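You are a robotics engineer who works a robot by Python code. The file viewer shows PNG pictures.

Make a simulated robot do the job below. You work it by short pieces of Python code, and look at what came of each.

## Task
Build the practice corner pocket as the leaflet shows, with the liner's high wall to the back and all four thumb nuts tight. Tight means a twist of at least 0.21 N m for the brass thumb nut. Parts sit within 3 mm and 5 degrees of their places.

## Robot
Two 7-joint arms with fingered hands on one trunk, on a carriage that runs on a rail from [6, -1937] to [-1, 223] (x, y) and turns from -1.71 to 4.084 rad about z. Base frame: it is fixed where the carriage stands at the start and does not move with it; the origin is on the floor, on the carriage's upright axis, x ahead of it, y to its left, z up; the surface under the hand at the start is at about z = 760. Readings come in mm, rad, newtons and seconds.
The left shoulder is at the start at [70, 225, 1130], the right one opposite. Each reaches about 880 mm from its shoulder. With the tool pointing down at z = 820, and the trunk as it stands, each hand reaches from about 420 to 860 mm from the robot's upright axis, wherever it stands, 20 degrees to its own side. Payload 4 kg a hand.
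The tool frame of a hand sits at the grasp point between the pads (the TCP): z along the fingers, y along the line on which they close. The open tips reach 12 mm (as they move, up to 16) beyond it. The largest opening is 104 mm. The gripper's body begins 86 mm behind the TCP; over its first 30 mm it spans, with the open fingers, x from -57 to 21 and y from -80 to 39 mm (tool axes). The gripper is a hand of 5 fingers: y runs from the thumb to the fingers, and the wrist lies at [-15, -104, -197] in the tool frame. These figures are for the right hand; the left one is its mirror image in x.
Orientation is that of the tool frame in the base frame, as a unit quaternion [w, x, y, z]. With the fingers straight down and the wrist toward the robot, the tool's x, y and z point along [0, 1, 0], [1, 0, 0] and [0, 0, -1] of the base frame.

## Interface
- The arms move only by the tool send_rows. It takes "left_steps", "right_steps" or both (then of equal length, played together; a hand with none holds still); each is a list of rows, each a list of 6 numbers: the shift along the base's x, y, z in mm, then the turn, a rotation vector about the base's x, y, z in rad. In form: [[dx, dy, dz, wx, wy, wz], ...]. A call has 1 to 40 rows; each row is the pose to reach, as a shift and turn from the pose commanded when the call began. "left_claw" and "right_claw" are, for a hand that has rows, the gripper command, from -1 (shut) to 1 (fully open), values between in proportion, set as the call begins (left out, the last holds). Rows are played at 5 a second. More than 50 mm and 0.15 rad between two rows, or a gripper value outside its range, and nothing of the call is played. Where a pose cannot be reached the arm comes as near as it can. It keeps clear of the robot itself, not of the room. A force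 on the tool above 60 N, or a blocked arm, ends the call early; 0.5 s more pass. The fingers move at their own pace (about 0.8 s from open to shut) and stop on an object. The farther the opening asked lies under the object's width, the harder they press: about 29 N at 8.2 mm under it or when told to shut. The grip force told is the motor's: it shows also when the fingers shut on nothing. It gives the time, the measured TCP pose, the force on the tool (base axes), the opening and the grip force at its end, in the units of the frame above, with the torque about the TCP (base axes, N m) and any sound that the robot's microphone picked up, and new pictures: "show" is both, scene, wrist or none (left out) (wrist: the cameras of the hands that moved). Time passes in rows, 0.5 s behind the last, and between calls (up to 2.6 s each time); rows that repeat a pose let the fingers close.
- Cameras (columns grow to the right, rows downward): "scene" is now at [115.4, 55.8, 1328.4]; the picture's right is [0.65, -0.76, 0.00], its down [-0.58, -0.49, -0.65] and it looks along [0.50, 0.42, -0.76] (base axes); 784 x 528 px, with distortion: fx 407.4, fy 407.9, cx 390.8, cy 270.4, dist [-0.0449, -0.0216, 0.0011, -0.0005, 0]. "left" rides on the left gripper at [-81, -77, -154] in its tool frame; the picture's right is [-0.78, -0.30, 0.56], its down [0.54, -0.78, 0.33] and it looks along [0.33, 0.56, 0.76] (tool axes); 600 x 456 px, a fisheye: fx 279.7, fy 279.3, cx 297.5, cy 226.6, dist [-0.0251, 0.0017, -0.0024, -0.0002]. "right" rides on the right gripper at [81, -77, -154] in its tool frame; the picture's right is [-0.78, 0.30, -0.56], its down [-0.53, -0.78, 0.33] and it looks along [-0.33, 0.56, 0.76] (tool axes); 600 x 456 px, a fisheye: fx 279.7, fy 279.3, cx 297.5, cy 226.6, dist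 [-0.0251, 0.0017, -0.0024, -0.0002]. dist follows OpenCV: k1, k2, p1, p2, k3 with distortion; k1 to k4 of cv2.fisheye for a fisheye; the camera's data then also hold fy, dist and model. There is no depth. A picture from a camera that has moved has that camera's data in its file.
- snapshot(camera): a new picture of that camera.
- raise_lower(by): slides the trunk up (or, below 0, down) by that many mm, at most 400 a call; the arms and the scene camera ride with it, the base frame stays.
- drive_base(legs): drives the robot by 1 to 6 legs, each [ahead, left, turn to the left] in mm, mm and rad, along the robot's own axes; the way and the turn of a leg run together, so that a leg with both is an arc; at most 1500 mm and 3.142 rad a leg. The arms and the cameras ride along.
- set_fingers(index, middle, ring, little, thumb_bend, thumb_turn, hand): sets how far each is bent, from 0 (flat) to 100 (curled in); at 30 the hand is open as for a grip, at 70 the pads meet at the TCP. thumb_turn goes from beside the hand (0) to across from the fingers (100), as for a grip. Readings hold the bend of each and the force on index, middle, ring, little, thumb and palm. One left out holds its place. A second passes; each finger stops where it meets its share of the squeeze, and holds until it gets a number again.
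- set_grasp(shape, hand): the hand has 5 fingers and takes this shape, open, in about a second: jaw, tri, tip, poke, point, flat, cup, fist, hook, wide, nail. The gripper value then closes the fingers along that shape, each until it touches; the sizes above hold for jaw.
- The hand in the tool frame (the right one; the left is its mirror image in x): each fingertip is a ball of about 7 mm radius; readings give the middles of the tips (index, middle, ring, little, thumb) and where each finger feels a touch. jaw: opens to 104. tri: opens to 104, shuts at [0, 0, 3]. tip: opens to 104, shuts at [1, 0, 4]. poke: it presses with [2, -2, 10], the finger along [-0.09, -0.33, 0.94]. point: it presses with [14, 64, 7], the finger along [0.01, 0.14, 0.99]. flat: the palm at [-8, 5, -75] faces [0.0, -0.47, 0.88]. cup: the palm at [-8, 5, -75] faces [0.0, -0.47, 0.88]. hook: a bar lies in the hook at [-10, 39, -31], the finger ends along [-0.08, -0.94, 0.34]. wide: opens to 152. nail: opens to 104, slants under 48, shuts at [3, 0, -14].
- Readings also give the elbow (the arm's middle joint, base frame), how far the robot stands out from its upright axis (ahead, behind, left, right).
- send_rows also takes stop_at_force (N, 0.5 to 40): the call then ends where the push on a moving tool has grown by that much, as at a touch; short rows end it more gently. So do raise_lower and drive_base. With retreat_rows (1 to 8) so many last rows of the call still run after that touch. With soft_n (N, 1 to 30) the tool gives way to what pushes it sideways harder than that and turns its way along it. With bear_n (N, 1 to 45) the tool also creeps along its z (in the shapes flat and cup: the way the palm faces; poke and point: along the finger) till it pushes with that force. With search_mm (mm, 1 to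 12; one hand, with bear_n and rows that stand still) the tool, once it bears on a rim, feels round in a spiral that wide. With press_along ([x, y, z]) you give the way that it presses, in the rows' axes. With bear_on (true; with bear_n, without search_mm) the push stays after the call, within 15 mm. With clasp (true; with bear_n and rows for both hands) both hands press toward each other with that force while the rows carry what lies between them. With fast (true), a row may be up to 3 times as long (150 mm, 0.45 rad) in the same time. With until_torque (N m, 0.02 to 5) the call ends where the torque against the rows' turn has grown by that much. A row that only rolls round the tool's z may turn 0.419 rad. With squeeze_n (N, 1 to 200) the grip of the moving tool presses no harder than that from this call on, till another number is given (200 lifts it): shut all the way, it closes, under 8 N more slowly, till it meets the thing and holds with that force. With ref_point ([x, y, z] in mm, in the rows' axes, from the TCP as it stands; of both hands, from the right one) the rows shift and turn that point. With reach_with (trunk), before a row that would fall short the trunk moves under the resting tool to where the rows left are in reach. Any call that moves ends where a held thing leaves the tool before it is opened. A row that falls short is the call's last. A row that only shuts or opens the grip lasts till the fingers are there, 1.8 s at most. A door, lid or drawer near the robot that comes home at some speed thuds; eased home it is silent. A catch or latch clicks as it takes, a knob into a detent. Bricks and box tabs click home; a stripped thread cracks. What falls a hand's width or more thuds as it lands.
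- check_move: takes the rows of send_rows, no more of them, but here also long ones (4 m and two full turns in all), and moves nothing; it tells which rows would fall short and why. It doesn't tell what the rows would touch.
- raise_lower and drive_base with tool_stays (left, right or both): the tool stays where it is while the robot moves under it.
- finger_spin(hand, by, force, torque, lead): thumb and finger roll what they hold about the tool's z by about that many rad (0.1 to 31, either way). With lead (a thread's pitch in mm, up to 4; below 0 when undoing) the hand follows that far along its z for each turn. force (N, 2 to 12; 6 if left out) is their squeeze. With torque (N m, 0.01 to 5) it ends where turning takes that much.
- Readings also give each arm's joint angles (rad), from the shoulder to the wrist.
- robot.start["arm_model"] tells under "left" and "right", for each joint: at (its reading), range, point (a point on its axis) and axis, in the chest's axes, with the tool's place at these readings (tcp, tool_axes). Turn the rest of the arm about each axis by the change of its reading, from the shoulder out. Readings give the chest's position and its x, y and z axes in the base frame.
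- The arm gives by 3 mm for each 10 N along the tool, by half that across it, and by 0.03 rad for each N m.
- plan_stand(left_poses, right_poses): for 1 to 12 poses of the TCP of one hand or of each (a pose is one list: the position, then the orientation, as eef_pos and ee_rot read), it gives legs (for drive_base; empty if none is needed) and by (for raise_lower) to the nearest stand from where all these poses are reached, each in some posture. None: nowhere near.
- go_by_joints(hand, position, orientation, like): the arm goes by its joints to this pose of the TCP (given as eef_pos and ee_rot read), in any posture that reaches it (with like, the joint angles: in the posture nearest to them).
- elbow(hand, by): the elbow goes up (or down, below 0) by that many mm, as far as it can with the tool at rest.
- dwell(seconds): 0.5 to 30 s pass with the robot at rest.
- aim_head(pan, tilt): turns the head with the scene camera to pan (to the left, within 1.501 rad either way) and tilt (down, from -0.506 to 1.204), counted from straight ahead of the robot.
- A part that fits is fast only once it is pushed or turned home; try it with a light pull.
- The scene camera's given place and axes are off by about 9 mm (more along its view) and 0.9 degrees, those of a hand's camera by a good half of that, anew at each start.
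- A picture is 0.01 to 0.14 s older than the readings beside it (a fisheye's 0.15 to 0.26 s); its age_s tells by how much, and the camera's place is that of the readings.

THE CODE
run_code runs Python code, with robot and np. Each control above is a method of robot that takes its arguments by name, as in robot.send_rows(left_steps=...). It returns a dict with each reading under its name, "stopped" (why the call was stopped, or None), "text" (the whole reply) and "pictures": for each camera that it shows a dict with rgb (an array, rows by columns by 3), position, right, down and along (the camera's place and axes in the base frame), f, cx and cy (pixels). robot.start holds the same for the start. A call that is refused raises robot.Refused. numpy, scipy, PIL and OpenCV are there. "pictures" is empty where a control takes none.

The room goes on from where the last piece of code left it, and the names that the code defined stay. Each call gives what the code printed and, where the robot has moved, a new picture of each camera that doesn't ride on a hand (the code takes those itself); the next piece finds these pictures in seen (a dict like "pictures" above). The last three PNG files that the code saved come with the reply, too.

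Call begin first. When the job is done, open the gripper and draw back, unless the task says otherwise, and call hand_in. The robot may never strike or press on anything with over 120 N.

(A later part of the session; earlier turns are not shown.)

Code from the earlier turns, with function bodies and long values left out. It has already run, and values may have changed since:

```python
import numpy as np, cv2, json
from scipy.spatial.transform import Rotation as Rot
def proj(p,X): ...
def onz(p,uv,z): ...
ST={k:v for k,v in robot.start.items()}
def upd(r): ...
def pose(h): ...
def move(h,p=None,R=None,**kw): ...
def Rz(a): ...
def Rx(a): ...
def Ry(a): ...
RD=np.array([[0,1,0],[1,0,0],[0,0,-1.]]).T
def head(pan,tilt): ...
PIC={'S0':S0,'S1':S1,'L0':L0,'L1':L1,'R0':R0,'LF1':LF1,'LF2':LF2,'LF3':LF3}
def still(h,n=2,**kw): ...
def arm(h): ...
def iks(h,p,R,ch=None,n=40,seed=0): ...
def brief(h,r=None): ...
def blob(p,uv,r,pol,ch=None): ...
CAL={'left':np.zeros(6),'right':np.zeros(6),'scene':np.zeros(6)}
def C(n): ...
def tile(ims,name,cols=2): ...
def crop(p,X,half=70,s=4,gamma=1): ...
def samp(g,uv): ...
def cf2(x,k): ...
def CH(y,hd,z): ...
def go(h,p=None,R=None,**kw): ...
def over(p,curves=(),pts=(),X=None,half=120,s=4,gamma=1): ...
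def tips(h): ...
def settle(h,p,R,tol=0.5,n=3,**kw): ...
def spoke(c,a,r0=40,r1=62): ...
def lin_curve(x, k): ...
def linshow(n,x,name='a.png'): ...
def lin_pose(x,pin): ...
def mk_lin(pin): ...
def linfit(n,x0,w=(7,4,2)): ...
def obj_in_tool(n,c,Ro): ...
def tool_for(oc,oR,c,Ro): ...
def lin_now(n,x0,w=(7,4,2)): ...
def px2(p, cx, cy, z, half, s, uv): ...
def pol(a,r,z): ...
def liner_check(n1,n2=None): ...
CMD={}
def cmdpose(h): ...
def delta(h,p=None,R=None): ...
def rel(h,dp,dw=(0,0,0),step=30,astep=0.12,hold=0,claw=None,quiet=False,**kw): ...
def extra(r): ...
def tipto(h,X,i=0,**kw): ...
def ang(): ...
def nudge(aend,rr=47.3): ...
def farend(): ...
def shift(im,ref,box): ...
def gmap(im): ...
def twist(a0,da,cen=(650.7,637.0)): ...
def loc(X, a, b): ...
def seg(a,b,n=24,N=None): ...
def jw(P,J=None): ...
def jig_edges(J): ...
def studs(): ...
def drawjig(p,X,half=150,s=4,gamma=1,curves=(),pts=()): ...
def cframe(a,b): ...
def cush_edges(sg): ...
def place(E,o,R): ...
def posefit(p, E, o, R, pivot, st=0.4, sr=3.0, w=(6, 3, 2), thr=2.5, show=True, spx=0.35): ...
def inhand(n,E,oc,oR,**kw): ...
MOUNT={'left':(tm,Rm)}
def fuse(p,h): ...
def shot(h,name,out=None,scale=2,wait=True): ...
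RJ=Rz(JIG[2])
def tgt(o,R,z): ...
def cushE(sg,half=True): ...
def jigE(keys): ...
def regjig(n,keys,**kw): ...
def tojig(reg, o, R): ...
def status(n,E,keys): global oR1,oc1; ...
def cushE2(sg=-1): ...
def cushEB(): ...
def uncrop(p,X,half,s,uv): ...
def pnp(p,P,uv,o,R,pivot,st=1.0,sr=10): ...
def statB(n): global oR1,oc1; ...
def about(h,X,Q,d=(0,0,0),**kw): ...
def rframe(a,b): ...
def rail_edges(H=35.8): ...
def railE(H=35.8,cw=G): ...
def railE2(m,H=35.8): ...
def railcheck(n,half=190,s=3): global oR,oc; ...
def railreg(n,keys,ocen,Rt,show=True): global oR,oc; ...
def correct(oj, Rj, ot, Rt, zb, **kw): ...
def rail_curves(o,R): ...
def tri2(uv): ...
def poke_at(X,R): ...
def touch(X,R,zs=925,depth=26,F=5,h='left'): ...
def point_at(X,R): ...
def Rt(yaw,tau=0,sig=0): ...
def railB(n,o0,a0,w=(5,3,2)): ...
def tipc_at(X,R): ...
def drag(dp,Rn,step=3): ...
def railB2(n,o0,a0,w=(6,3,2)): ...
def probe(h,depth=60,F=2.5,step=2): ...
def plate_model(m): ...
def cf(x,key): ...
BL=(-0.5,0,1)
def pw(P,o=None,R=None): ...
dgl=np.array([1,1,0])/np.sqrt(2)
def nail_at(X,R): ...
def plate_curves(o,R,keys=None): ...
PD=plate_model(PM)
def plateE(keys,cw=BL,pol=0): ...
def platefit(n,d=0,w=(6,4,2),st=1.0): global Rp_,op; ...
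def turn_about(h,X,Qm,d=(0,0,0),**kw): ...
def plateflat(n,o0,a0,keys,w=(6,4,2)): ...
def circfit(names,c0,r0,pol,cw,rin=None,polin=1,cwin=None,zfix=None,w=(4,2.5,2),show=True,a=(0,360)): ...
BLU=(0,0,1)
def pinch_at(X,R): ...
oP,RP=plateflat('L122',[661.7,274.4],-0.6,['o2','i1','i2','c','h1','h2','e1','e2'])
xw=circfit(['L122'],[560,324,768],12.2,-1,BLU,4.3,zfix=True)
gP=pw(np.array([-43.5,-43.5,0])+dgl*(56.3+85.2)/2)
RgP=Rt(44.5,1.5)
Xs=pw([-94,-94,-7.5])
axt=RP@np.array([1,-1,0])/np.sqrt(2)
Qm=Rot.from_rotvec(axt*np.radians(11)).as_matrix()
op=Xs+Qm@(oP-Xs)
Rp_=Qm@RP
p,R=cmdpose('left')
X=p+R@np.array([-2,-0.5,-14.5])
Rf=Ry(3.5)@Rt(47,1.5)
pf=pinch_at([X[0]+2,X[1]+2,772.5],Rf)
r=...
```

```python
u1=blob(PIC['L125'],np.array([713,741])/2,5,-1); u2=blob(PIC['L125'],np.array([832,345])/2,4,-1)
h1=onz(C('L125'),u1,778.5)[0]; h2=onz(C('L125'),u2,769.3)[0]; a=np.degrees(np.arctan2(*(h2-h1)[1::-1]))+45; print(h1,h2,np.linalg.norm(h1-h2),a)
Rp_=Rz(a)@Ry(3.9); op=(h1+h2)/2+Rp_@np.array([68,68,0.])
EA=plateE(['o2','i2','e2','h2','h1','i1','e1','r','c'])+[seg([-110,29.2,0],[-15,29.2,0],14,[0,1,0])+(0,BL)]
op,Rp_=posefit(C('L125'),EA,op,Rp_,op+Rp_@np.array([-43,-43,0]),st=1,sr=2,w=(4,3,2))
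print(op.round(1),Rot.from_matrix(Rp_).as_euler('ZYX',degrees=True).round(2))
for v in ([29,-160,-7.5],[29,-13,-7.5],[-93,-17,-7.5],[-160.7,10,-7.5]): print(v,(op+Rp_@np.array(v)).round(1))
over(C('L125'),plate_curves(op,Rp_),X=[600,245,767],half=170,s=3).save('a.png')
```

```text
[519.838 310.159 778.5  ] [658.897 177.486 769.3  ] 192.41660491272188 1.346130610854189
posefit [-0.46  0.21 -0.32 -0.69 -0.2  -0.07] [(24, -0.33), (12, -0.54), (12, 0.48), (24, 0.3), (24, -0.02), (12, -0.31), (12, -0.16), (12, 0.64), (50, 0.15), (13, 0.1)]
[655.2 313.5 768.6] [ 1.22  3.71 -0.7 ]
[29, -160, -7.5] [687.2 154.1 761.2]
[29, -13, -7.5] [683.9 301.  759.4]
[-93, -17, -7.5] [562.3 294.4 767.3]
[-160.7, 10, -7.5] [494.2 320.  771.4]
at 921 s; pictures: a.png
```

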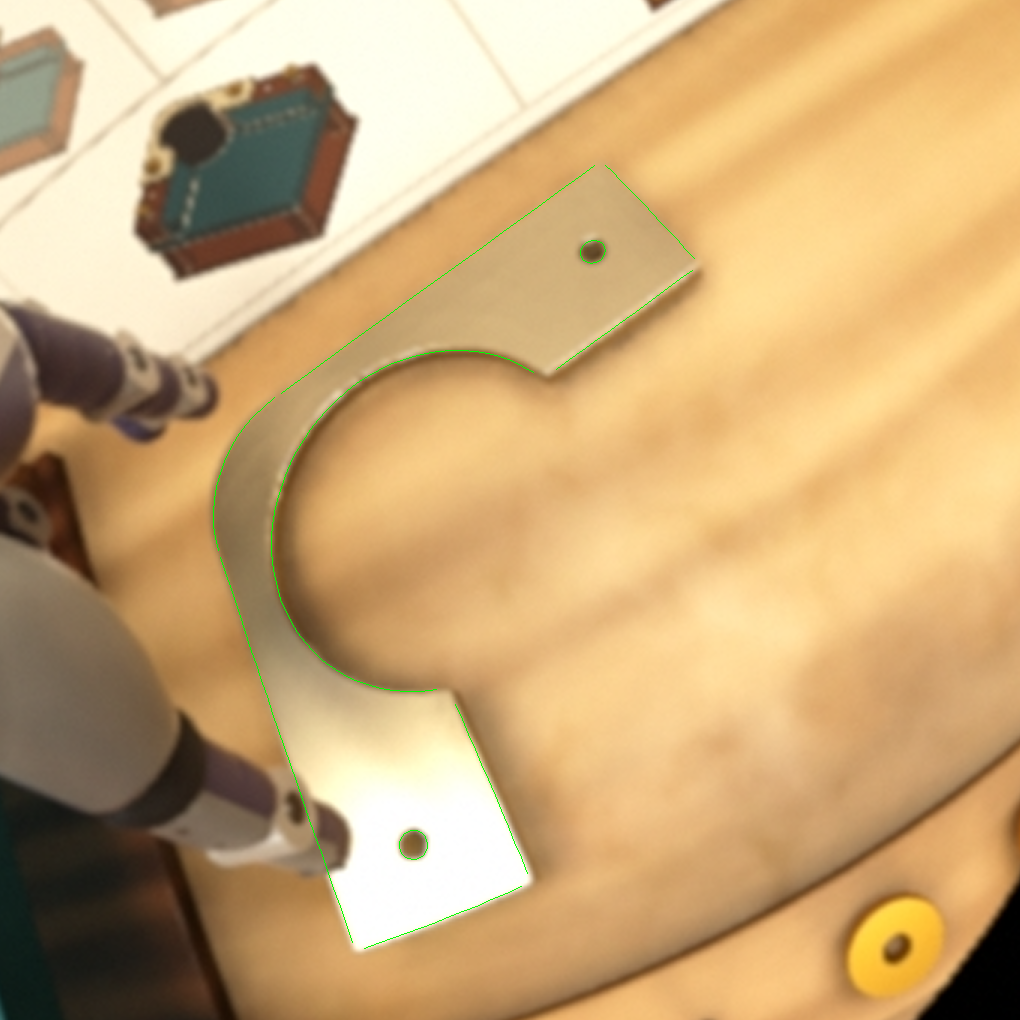

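```python
Rp_=Rz(1.22)@Ry(3.75); oP,RP=op.copy(),Rp_.copy()
RgP=Rp_@Rz(-19.4)@RD; gP=op+Rp_@np.array([-127.3,-4.3,-4.2]); q=gP-RgP@np.array([0,0,3.8]); print(q)
go('left',q+[0,0,40],RgP,step=20,hold=2,claw=0.68)
go('left',q+[0,0,10],RgP,step=10,hold=2)
r=move('left',q,RgP,step=1.5,hold=2,stop_at_force=2.5); print(tips('left')[[0,1,4]])
still('left',7,left_claw=-0.5,squeeze_n=20); brief('left'); print(tips('left')[[0,1,4]])
shot('left','L126')
EP=plateE(['o2','i2','e2','h2','h1','i1'])+[(PD['c'][0][:20],PD['c'][1][:20],0,BL),seg([-160.7,-25,0],[-160.7,0,0],12,[-1,0,0])+(0,BL)]
def platefit(n,d=0,w=(6,4,2),st=1.5,sr=3):
    global op,Rp_
    p,R=PIC[n]['tcp']; d=np.array([0,0,d]) if np.isscalar(d) else np.asarray(d)
    op,Rp_=posefit(C(n),EP,op+d,Rp_,p,st=st,sr=sr,w=w); print(n,op.round(1),Rot.from_matrix(Rp_).as_euler('ZYX',degrees=True).round(2),'in hand',[(R.T@(op+Rp_@np.array(v)-p)).round(1).tolist() for v in ([-93,-17,-3.75],[-160.7,10,-3.75],[0,-136,-3.75])])
platefit('L126',w=(8,5,3,2))
for i in range(2):
    r=rel('left',[0,0,4],step=1.5,hold=3); print('   meanF',ST['left_mean force'])
    shot('left','L127'); platefit('L127',3,w=(6,4,2),st=2)
    if r['stopped']: break
over(C('L127'),plate_curves(op,Rp_),X=gP+[30,-20,0],half=170,s=3).save('a.png')
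```

```text
[528.272 306.51  776.498]
left t 924.9 stop None pos [528.3, 308.3, 816.6] q [-0.019, 0.811, 0.584, -0.027] F [0.7, -0.3, 0.4] T [-0.01, -0.01, 0.01] w 85.3 gf 0.0 ff [0.0, 0.0, 0.1, 0.0, 0.0, 0.1]
  elbow [344.1, 651.1, 1086.4] q [1.358, 0.752, -1.71, 1.97, 0.777, -1.068, 1.173] chest [-0.5, 220.8, 1145.7]
left t 926.2 stop None pos [526.5, 305.9, 787.2] q [-0.019, 0.81, 0.585, -0.027] F [-0.8, -0.8, 1.5] T [-0.01, 0.04, -0.03] w 85.6 gf 0.0 ff [0.0, 0.0, 0.0, 0.0, 0.1, 0.0]
  elbow [342.5, 645.6, 1071.6] q [1.297, 0.733, -1.723, 1.93, 0.709, -1.035, 1.19] chest [-0.5, 220.9, 1145.7]
left t 928.2 stop None pos [528.0, 305.9, 775.4] q [-0.018, 0.808, 0.588, -0.026] F [0.5, 0.3, 0.1] T [-0.01, -0.02, -0.01] w 85.6 gf 0.1 ff [0.0, 0.1, 0.1, 0.0, 0.0, 0.1]
[[573.299 282.844 768.858]
 [578.916 299.402 767.876]
 [478.699 322.02  775.793]]
left t 930.2 stop None pos [528.0, 306.0, 775.3] q [-0.018, 0.807, 0.589, -0.026] F [-0.4, 0.0, -0.8] T [0.02, 0.03, 0.02] w 65.7 gf 20.0 ff [8.3, 10.2, 0.0, 0.0, 18.3, 0.0]
  >> left_touch: [[-7.2, 35.5, 3.9], [9.6, 38.7, 4.1], -, -, [0.3, -36.8, 2.8]]
[[562.148 286.037 769.361]
 [571.239 301.294 769.162]
 [487.967 318.677 775.01 ]]
posefit [ 1.02  1.8  -0.08 -0.29 -0.32 -0.74] [(24, -0.27), (12, -0.5), (12, 0.08), (24, 0.41), (17, 0.96), (11, 0.01), (20, -0.3), (11, 0.08)]
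L126 [656.3 313.6 769.2] [ 0.46  3.43 -0.29] in hand [[0.8, 36.6, 2.5], [5.2, -36.2, 2.9], [-83.2, 162.1, 1.5]]
left t 932.1 stop None pos [529.2, 306.6, 778.1] q [-0.02, 0.808, 0.589, -0.028] F [0.1, 0.6, -2.8] T [0.08, 0.18, 0.04] w 65.6 gf 19.5 ff [8.4, 10.1, 0.0, 0.0, 18.1, 0.0]
  >> left_touch: [[-7.5, 34.7, 3.7], [9.5, 38.9, 4.1], -, -, [1.4, -37.0, 3.0]]
   meanF [0.09, -0.05, -2.36]
posefit [ 0.82  0.98 -1.53 -0.23  0.87 -0.32] [(23, -0.31), (12, -0.52), (12, 0.06), (24, 0.51), (13, 0.72), (12, -0.13), (20, -0.0), (10, -0.07)]
L127 [657.1 313.9 768.7] [ 0.12  4.3  -0.52] in hand [[0.9, 36.8, 3.8], [5.8, -35.9, 3.7], [-83.7, 161.9, 3.3]]
left t 934.0 stop None pos [528.6, 306.3, 784.3] q [-0.02, 0.807, 0.589, -0.026] F [0.4, 0.1, -1.4] T [0.08, 0.19, 0.01] w 65.2 gf 19.1 ff [8.2, 10.0, 0.0, 0.1, 18.0, 0.1]
  >> left_touch: [[-7.2, 34.1, 3.9], [10.1, 38.1, 4.1], -, -, [1.4, -37.1, 2.9]]
   meanF [-0.05, -0.01, -2.25]
posefit [ 1.28 -0.13  0.4   2.46 -0.87 -1.22] [(24, -0.05), (12, -0.43), (12, -0.05), (24, 0.46), (14, 0.79), (12, 0.09), (20, -0.13), (11, -0.56)]
L127 [658.7 311.5 774.3] [-0.93  3.45  1.95] in hand [[1.7, 38.2, 6.2], [7.9, -34.4, 5.6], [-85.3, 161.7, 9.7]]
at 935 s; pictures: scene, a.png
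```

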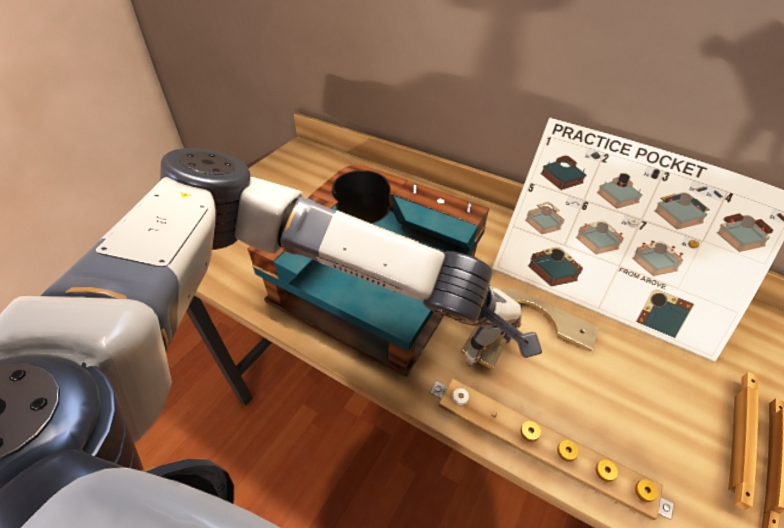

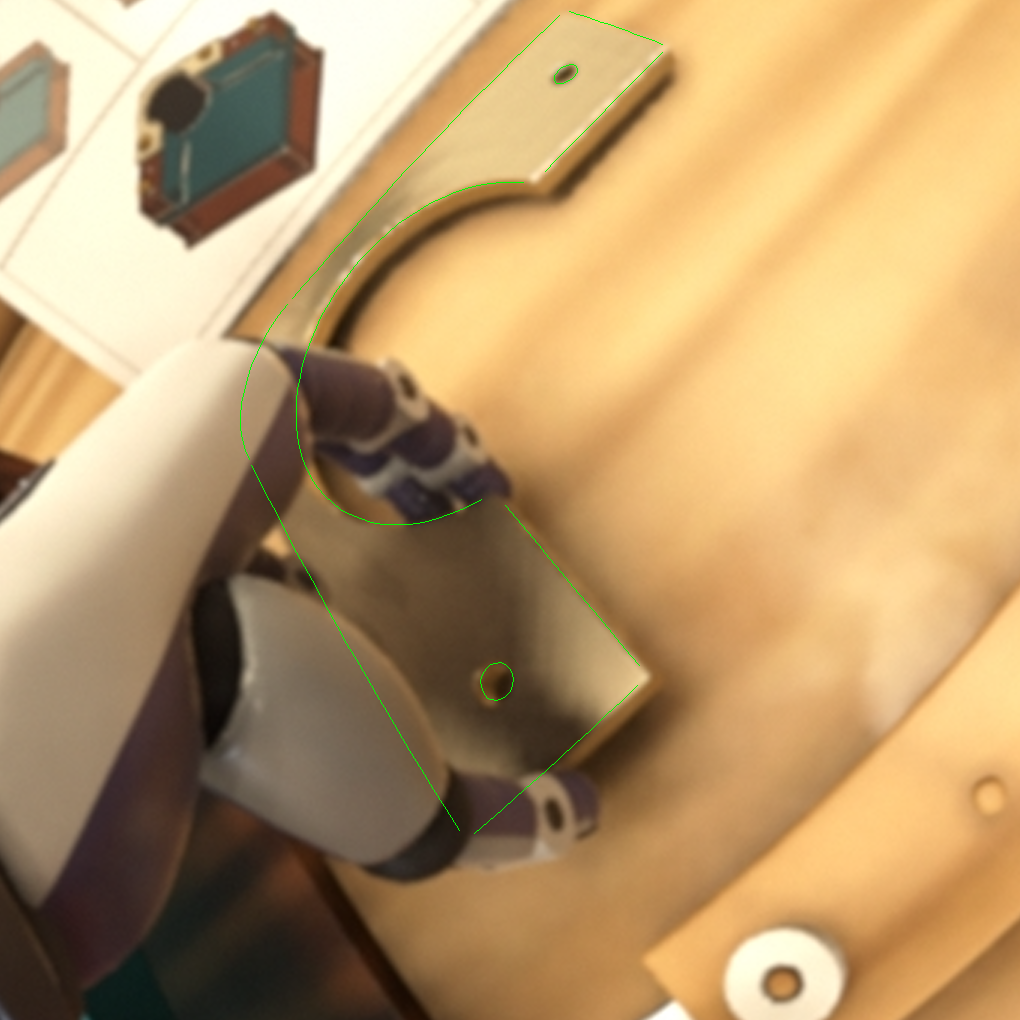

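```python
r=rel('left',[0,0,12],step=2,hold=3); print('   meanF',ST['left_mean force'])
op=op+[0,0,12]
ims=[]
for i in range(3):
    n='L128_%d'%i; shot('left',n)
    u2=blob(PIC[n],proj(C(n),op+Rp_@np.array([0,-136,0.]))[0],4,-1)
    print(u2.round(2),ST['left_grip_width'],ST['left_mean force'])
    ims.append(crop(C(n),op+Rp_@np.array([-136,0,0.]),half=65,s=4,gamma=0.6))
    upd(robot.dwell(seconds=3))
tile(ims,'a.png',3)
```

```text
left t 936.5 stop None pos [529.5, 305.8, 797.2] q [-0.02, 0.807, 0.589, -0.026] F [0.0, 0.7, -1.9] T [0.11, 0.2, -0.01] w 64.7 gf 19.9 ff [8.3, 9.8, 0.0, 0.0, 17.7, 0.0]
  >> left_touch: [[-7.1, 33.9, 4.1], [9.9, 38.9, 3.6], -, -, [1.4, -36.7, 2.7]]
   meanF [0.27, 0.54, -2.73]
[313.18  91.96] 64.7 [0.02, -0.01, -2.89]
[312.16  91.47] 64.7 [0.24, 0.2, -2.3]
[314.14  93.38] 64.7 [0.16, 0.2, -2.54]
at 947 s; pictures: scene, a.png
```

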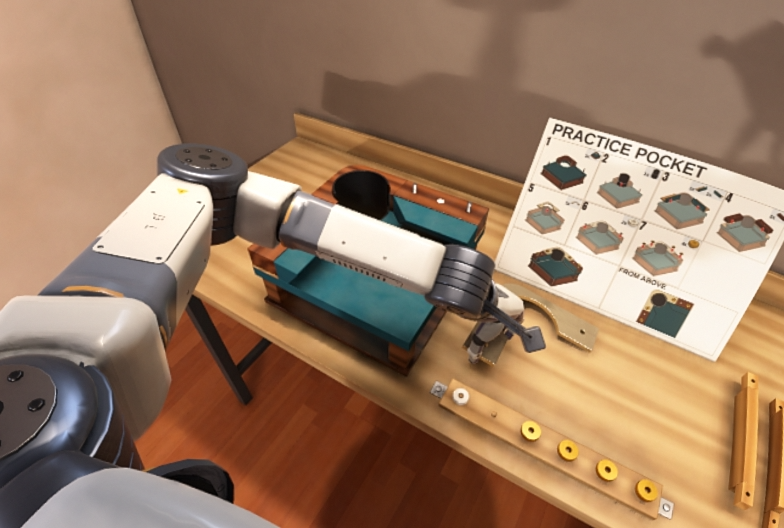

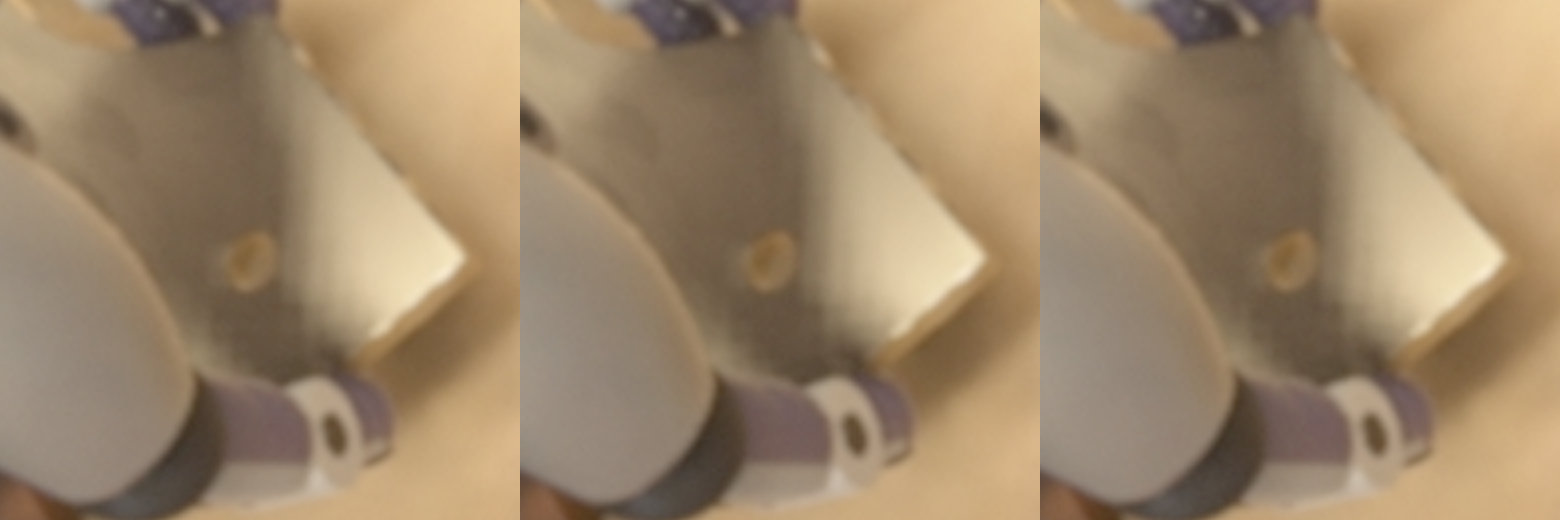

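```python
p,R=pose('left'); oc,oR=R.T@(op-p),R.T@Rp_
def ramp(h,dp,dw=(0,0,0),n=30,hold=2,**kw):
    p0,R0=cmdpose(h); s=(1-np.cos(np.pi*np.arange(1,n+1)/n))/2
    rows=[list(map(float,np.r_[np.asarray(dp,float)*t,np.asarray(dw,float)*t])) for t in s]; rows+=[rows[-1]]*hold
    ck=robot.check_move(**{h+'_steps':rows})
    if 'every row is in reach' not in ck['text']: raise Exception(ck['text'])
    r=upd(robot.send_rows(**{h+'_steps':rows},**kw)); p,R=pose(h)
    CMD[h]=(p,R) if r['stopped'] else (p0+np.asarray(dp,float),Rot.from_rotvec(dw).as_matrix()@R0)
    brief(h,r); arm(h); return r
def rampto(h,p,R,**kw):
    dp,dw=delta(h,p,R); return ramp(h,dp,dw,**kw)
oJ=jw(np.array([0,0,0.])); pp,RR=tgt(oJ,RJ,965); print(pp)
p,R=cmdpose('left')
rampto('left',np.array([p[0]-5,p[1]-5,975]),RR,n=20)
assert ST['left_grip_width']>60
rampto('left',pp,RR,n=34)
shot('left','L129','a.png')
```

```text
[563.882 671.83  968.254]
left t 950.6 stop stopped in row 15 (left hand): the held thing left the tool; the commanded pose is now the measured one pos [525.0, 301.0, 925.4] q [0.008, 0.802, 0.598, -0.015] F [-1.0, 0.1, -0.1] T [-0.03, 0.05, -0.03] w 18.6 gf 19.6 ff [0.0, 0.0, 0.0, 0.0, 0.1, 0.0]
  >> stopped in row 15 (left hand): the held thing left the tool; the commanded pose is now the measured one
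  elbow [338.0, 661.7, 1133.8] q [1.548, 0.789, -1.609, 2.096, 0.956, -1.218, 1.19] chest [0.3, 222.7, 1143.0]
Traceback (most recent call last):
  File "code159", line 15, in <module>
    assert ST['left_grip_width']>60
           ^^^^^^^^^^^^^^^^^^^^^^^^
AssertionError
at 951 s; pictures: scene
```

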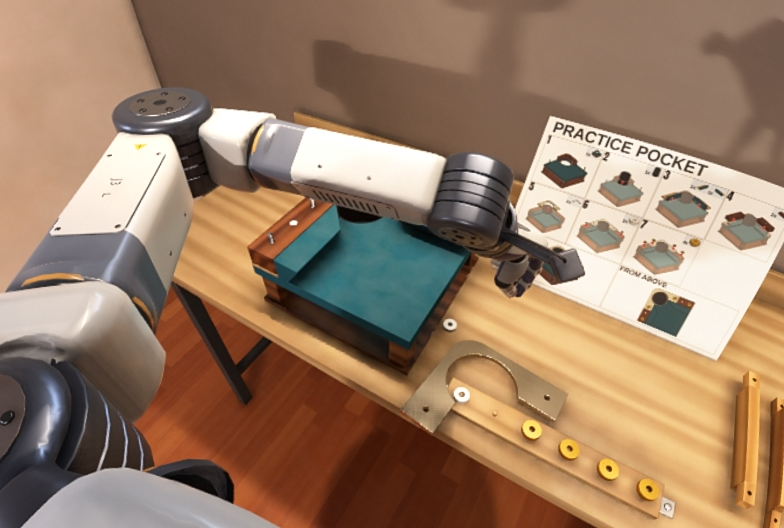

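```python
print(ST['text'][:1500] if 'text' in ST else '')
still('left',2,left_claw=0.5)
go('left',np.array([500,340,930.]),Rt(0,0),step=20,hold=2)
shot('left','L129','a.png')
p=shot('scene','S12'); crop(p,[450,280,770],half=110,s=5).save('b.png')
```

```text
time: 950.6
left_eef_pos: [525.0, 301.0, 925.4]
left_ee_rot: [0.008, 0.802, 0.598, -0.015]
left_force: [-1.0, 0.1, -0.1]
left_ft_torque: [-0.03, 0.05, -0.03]
left_grip_width: 18.6
left_gripper_force: 19.6
left_shape: tri
left_bend: [70.0, 70.0, 100.0, 100.0, 79.0, 100.0]
left_finger forces: [0.0, 0.0, 0.0, 0.0, 0.1, 0.0]
left_fingertips: [[-7.0, 11.5, 1.1], [8.4, 10.1, -0.2], [25.0, -3.4, -65.5], [37.1, -5.6, -71.3], [-2.3, 1.7, -3.7]]
left_joint angles: [1.548, 0.789, -1.609, 2.096, 0.956, -1.218, 1.19]
left_elbow: [338.0, 661.7, 1133.8]
right_eef_pos: [484.2, -61.2, 1110.6]
right_ee_rot: [-0.001, 0.856, 0.516, 0.001]
right_force: [0.8, -0.7, 0.2]
right_ft_torque: [-0.01, 0.01, -0.03]
right_grip_width: 103.9
right_gripper_force: 0.1
right_shape: jaw
right_bend: [30.0, 30.0, 30.0, 30.0, 30.0, 97.0]
right_finger forces: [0.0, 0.0, 0.0, 0.1, 0.0, 0.0]
right_fingertips: [[6.2, 58.2, 2.8], [-10.9, 58.4, 4.1], [-27.7, 58.9, -0.6], [-44.1, 56.6, -18.2], [0.1, -59.2, 1.6]]
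right_joint angles: [1.96, 1.019, -1.475, 2.094, -1.834, 1.78, -1.717]
right_elbow: [227.4, -292.4, 1217.0]
left joints allow a turn about the tool's z of: [3.84, -2.094]
trunk travel left (down, up): [-643.0, 297.0]
robot x, y, heading: [0.7, 220.2, -0.045]
stands out: [578.0, 228.0, 517.0, 2382.0]
chest position: [0.3, 222.7, 1143.0]
chest axes: [[0.9991, -0.0416, -0.0003], [0.0416, 0.9991, -0.0003], [0.0003, 0.0002, 1.0]]
head pan, tilt: [0.6, 0.799]
stopped in row 15 (left hand): the held thing left the tool; 
left t 953.3 stop None pos [500.1, 340.9, 931.3] q [0.004, 0.706, 0.708, 0.0] F [-0.3, 0.4, -0.5] T [-0.02, 0.01, -0.01] w 74.9 gf 0.1 ff [0.0, 0.1, 0.1, 0.0, 0.0, 0.1]
  elbow [334.6, 670.1, 1137.9] q [1.55, 0.827, -1.602, 2.225, 0.883, -1.468, 1.489] chest [-0.1, 222.4, 1143.0]
at 954 s; pictures: scene, a.png, b.png
```

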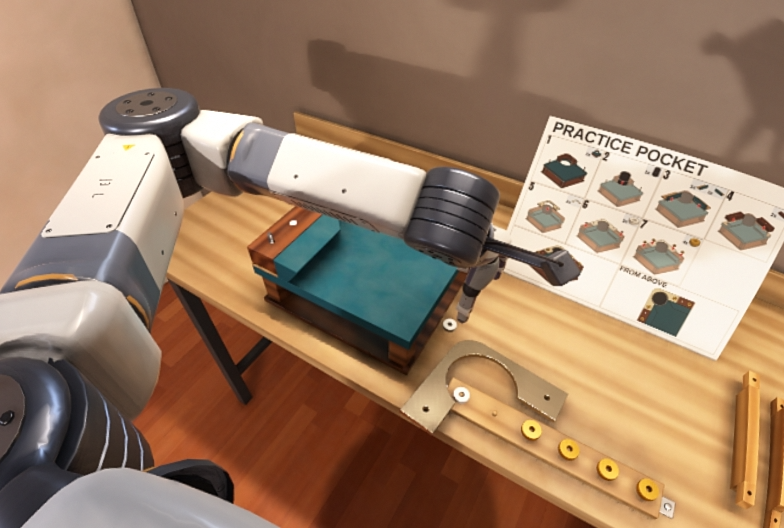

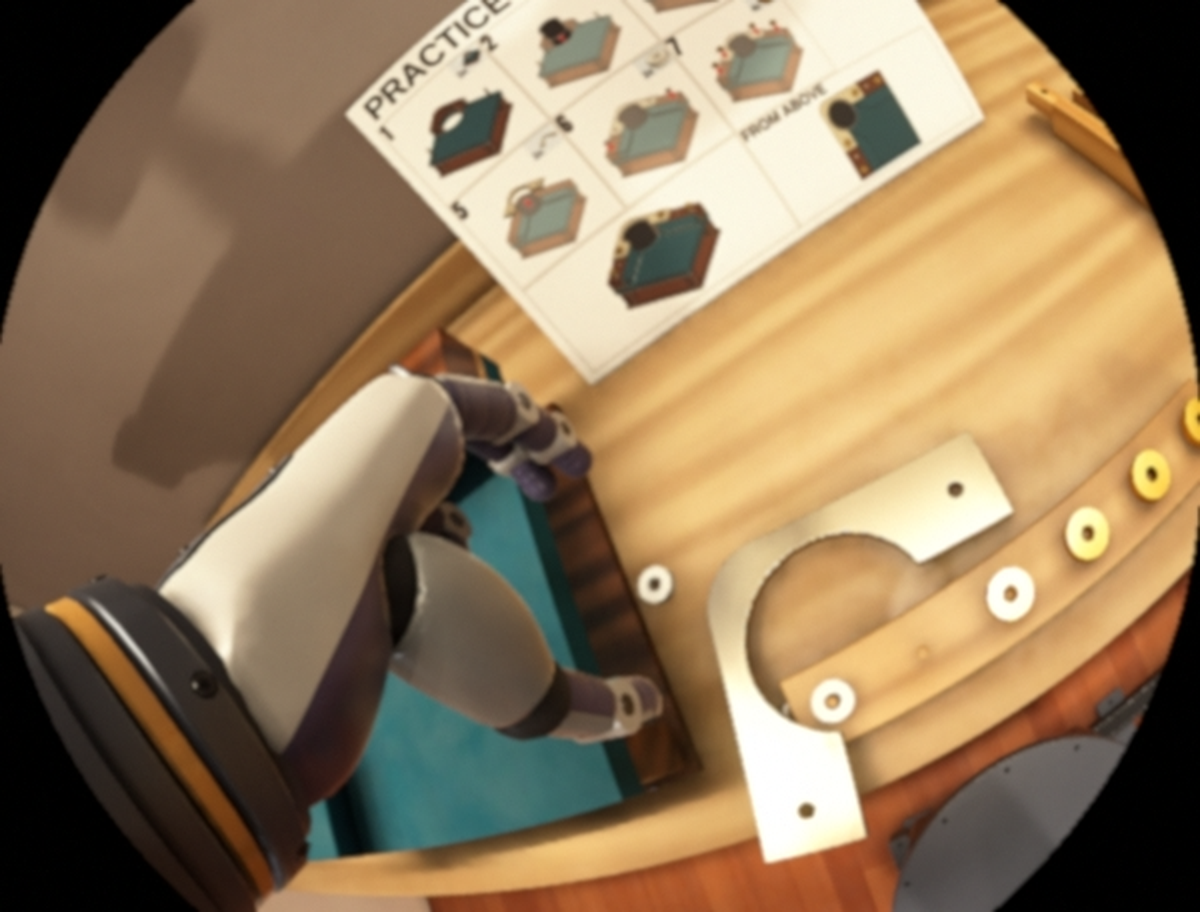

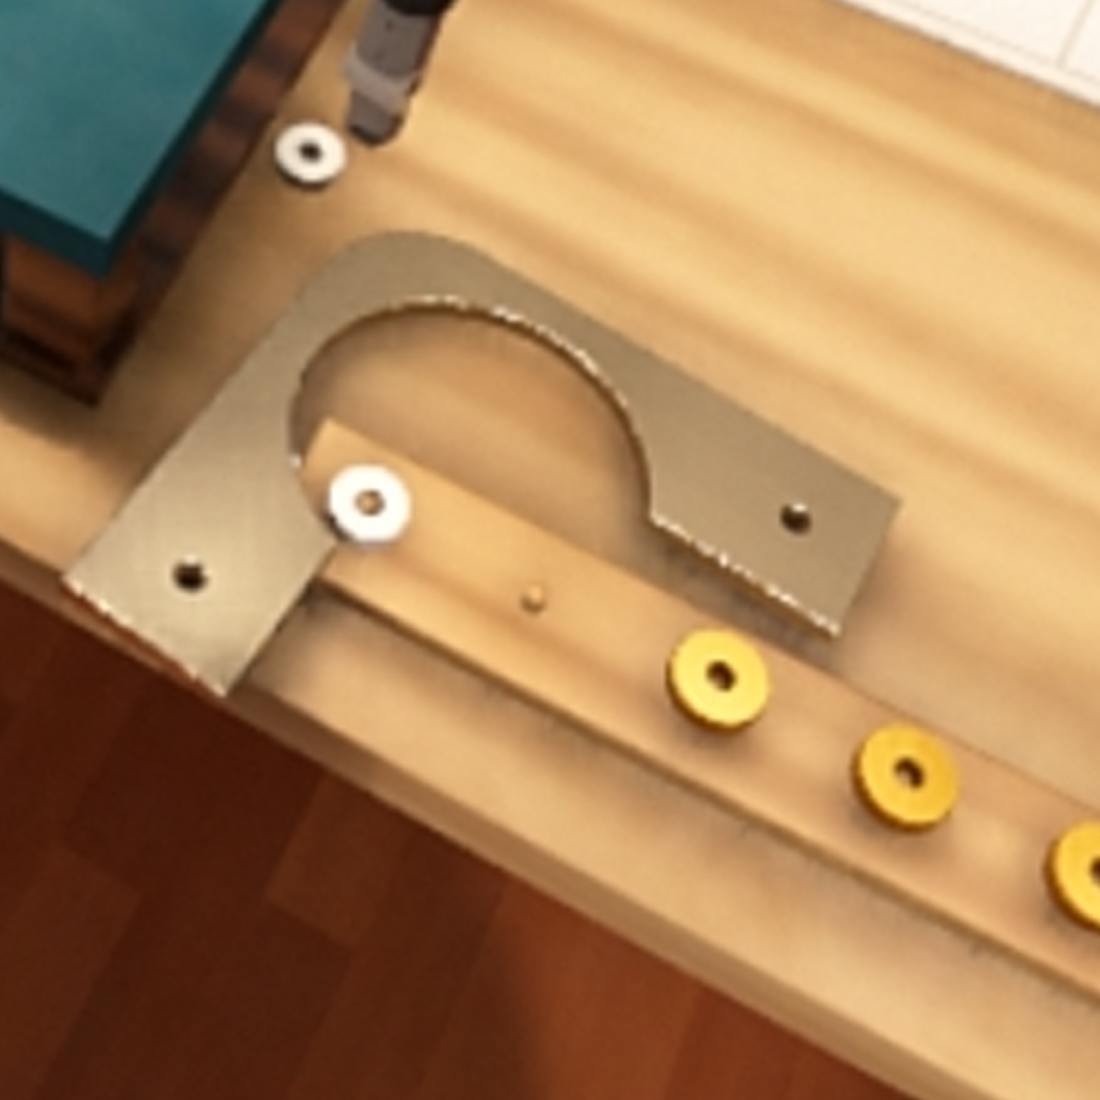

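```python
u1=blob(PIC['L129'],np.array([806,810])/2,4,-1); u2=blob(PIC['L129'],np.array([955,489])/2,4,-1)
h1=onz(C('L129'),u1,781)[0]; h2=onz(C('L129'),u2,770)[0]; a=np.degrees(np.arctan2(*(h2-h1)[1::-1]))+45; print(h1,h2,np.linalg.norm(h1-h2),a)
Rp_=Rz(a)@Ry(4.5); op=(h1+h2)/2+Rp_@np.array([68,68,0.])
EA=plateE(['o2','i2','e2','h2','h1','i1','e1','r','c','o1'])
op,Rp_=posefit(C('L129'),EA,op,Rp_,op+Rp_@np.array([-43,-43,0]),st=1,sr=1.0,w=(4,3,2))
print(op.round(1),Rot.from_matrix(Rp_).as_euler('ZYX',degrees=True).round(2))
for v in ([29,-160,-7.5],[29,-13,-7.5],[-97,-28,-7.5],[-136,-28,-7.5],[-136,29,-7.5]): print(v,(op+Rp_@np.array(v)).round(1))
xw=circfit(['L129'],onz(C('L129'),np.array([654,584])/2,768)[0],12.2,-1,BLU,4.3,zfix=True)
over(C('L129'),plate_curves(op,Rp_),X=op+[-50,-50,0],half=130,s=4).save('a.png')
SG=30
def gripL(o,R,sg=SG,x=-135):
    Rg=R@Ry(-sg)@Rz(90)@RD; return o+R@np.array([x,0.5,-3.9])-Rg@np.array([0,0,3.5]),Rg
def gripR(o,R,sg=SG,x=-135):
    Rg=R@Rx(sg)@RD; return o+R@np.array([0.5,x,-3.9])-Rg@np.array([0,0,3.5]),Rg
print(gripL(op,Rp_)[1].round(2),gripR(op,Rp_)[1].round(2))
for nm,o_,R_,ch in [('now',op,Rp_,CH(-170,0.6,1050)),('hand-over',np.array([620,300,775.]),RJ,CH(-170,0.6,1050)),('jig',jw(np.array([0,0,915.])),RJ,CH(221,0.6,1200))]:
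    for h,f in (('left',gripL),('right',gripR)):
        if nm=='now' and h=='right': continue
        s=iks(h,*f(o_,R_),ch,n=50); s=[t for t in s if t[2][2]>ch[0][2]-110 and t[0]>0.1]
        print(nm,h)
        for m,qq,e in s[:4]: print('   ',round(m,2),qq.round(2).tolist(),np.round(e).tolist())
```

```text
[377.938 346.26  781.   ] [498.428 194.317 770.   ] 194.23072255344925 -6.58580777764967
posefit [-0.25 -0.66  2.42  0.5   2.17  0.3 ] [(24, 0.13), (12, -0.15), (12, -0.02), (24, -0.0), (24, 0.27), (12, -0.18), (12, -0.08), (14, -0.25), (50, -0.01), (24, -0.01)]
[512.7 329.7 771.1] [-6.26  6.71  0.25]
[29, -160, -7.5] [522.9 167.6 759.6]
[29, -13, -7.5] [539.1 313.8 760.2]
[-97, -28, -7.5] [413.  312.5 774.9]
[-136, -28, -7.5] [374.5 316.7 779.4]
[-136, 29, -7.5] [380.8 373.4 779.7]
fit [548.25 385.2  768.    12.36   3.78] rms 0.18 [(36, 0.02), (24, 0.03)]
[[-0.91  0.11  0.39]
 [ 0.1   0.99 -0.04]
 [-0.4   0.   -0.92]] [[ 0.15  0.99 -0.05]
 [ 0.85 -0.11  0.51]
 [ 0.5  -0.12 -0.86]]
now left
    0.57 [1.34, 0.85, -1.56, 1.94, 0.61, -1.44, 2.19] [-13.0, 387.0, 995.0]
    0.55 [1.31, 0.85, -1.52, 1.94, 0.6, -1.46, 2.17] [-15.0, 385.0, 988.0]
hand-over left
    0.33 [1.66, 0.43, -2.04, 1.65, 0.78, -1.29, 2.67] [121.0, 336.0, 1071.0]
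hand-over right
    0.53 [1.65, 0.44, -2.04, 1.5, 0.77, -0.89, 2.29] [516.0, -244.0, 1067.0]
jig left
    0.43 [1.61, 0.22, -2.03, 1.32, 0.86, -1.2, 2.58] [174.0, 683.0, 1205.0]
jig right
    0.88 [1.21, 0.48, -1.33, 1.26, 0.62, -0.98, 1.71] [504.0, 125.0, 1095.0]
    0.24 [1.75, 0.35, -2.33, 1.26, 0.98, -0.58, 2.25] [507.0, 173.0, 1246.0]
at 954 s; pictures: a.png
```

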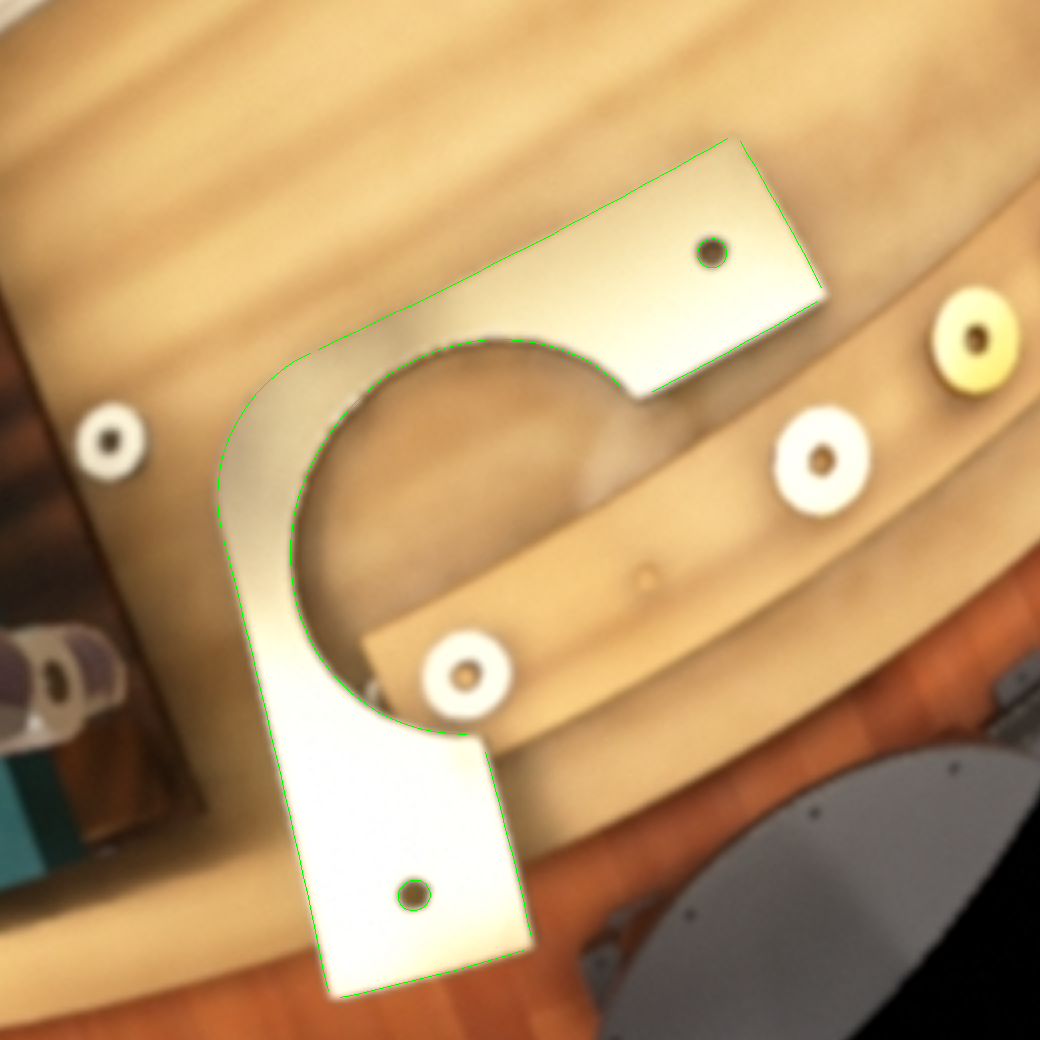

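```python
print(CAL,MOUNT)
rel('left',[0,-10,50],step=20,quiet=True)
def base(): return np.array(ST['robot x, y, heading'])
def drive_to(y,hd,**kw):
    x0,y0,h0=base()
    if abs(y-y0)>2:
        d=y-y0; r=upd(robot.drive_base(legs=[[float(d*np.sin(h0)),float(d*np.cos(h0)),0]],**kw))
        if r['stopped']: print(r['stopped'])
    if hd is not None and abs(hd-base()[2])>0.01:
        r=upd(robot.drive_base(legs=[[0,0,float(hd-base()[2])]],**kw))
        if r['stopped']: print(r['stopped'])
    CMD['left']=pose('left'); CMD['right']=pose('right'); print('t',ST['time'],'base',base(),'L',pose('left')[0],'R',pose('right')[0])
print(ST['time'])
drive_to(20,None); drive_to(-170,None,stop_at_force=30); drive_to(-170,0.6)
head(0.1,0.8)
```

```text
{'left': array([ 1.82 , -5.29 , -2.39 ,  0.006,  0.009,  0.002]), 'right': array([0., 0., 0., 0., 0., 0.]), 'scene': array([0., 0., 0., 0., 0., 0.])} {'left': (array([ -80.558,  -75.927, -154.578]), array([[-0.776,  0.535,  0.334],
       [-0.296, -0.777,  0.556],
       [ 0.557,  0.332,  0.761]]))}
954.9
t 956.9 base [-3.5   22.5   -0.041] L [500.1 130.5 980.4] R [ 486.3 -263.6 1109.8]
t 961.6 base [  -1.    -170.3     -0.044] L [500.9 -63.1 980. ] R [ 486.8 -456.2 1109.6]
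t 963.9 base [  -0.8   -170.7      0.591] L [339.3 212.2 980.2] R [ 560.3 -115.  1111.3]
at 965 s; pictures: scene
```

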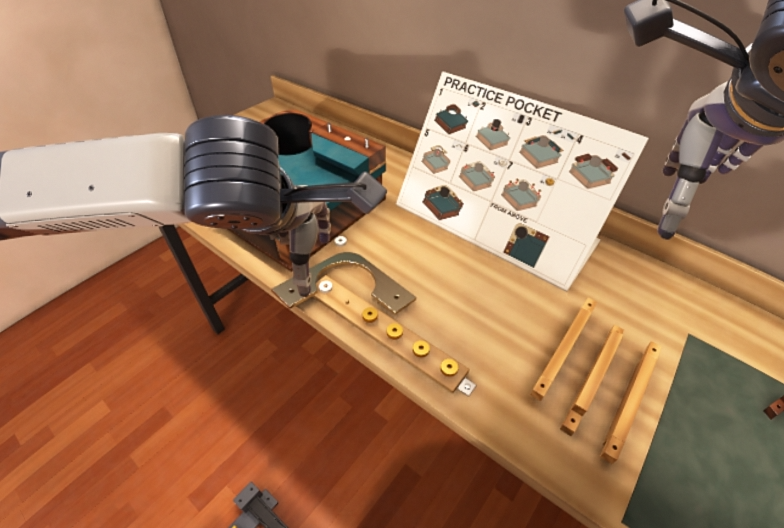

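```python
r=upd(robot.raise_lower(by=-80)); CMD['left']=pose('left'); CMD['right']=pose('right'); arm('left'); arm('right')
upd(robot.set_grasp(shape='tip',hand='right')); upd(robot.set_grasp(shape='tip',hand='left'))
go('right',np.array([540,0,900.]),Rt(0,0,15),step=25,hold=2,claw=0.4); shot('right','R1','a.png')
go('right',np.array([560,90,850.]),Rt(15,0,30),step=25,hold=2); shot('right','R2','b.png')
go('right',np.array([500,40,850.]),Rt(50,10,0),step=25,hold=2); shot('right','R3','c.png')
```

```text
elbow [16.9, 385.0, 1083.8] q [1.672, 0.796, -1.548, 2.211, 1.038, -1.529, 1.464] chest [1.0, -170.0, 1059.1]
  elbow [489.3, -451.1, 1137.5] q [1.972, 1.016, -1.475, 2.086, -1.826, 1.785, -1.723] chest [1.0, -170.0, 1059.1]
right t 971.1 stop None pos [541.9, -1.9, 898.2] q [-0.092, 0.701, 0.702, 0.088] F [-0.8, -0.6, -0.6] T [0.04, 0.02, -0.01] w 75.9 gf 0.0 ff [0.0, 0.0, 0.0, 0.0, 0.0, 0.1]
  elbow [520.0, -375.7, 1080.4] q [1.662, 0.815, -1.583, 2.117, -2.175, 1.58, -1.169] chest [1.2, -170.1, 1059.1]
right t 974.6 stop None pos [560.9, 91.8, 851.2] q [-0.206, 0.588, 0.767, 0.157] F [0.1, 0.2, -0.7] T [-0.01, 0.02, 0.0] w 75.9 gf 0.1 ff [0.1, 0.1, 0.0, 0.1, 0.0, 0.0]
  elbow [522.9, -363.1, 1037.3] q [1.503, 0.773, -1.607, 1.915, -2.346, 1.047, -1.276] chest [1.6, -171.8, 1054.7]
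right t 978.3 stop None pos [499.4, 41.0, 849.7] q [0.03, 0.343, 0.935, 0.082] F [0.3, 0.1, 0.2] T [0.0, 0.02, 0.02] w 75.9 gf 0.0 ff [0.0, 0.1, 0.1, 0.0, 0.0, 0.0]
  elbow [520.1, -377.8, 1073.3] q [1.651, 0.817, -1.763, 2.175, -2.398, 1.115, -1.817] chest [1.8, -171.6, 1054.7]
at 979 s; pictures: scene, a.png, b.png, c.png
```

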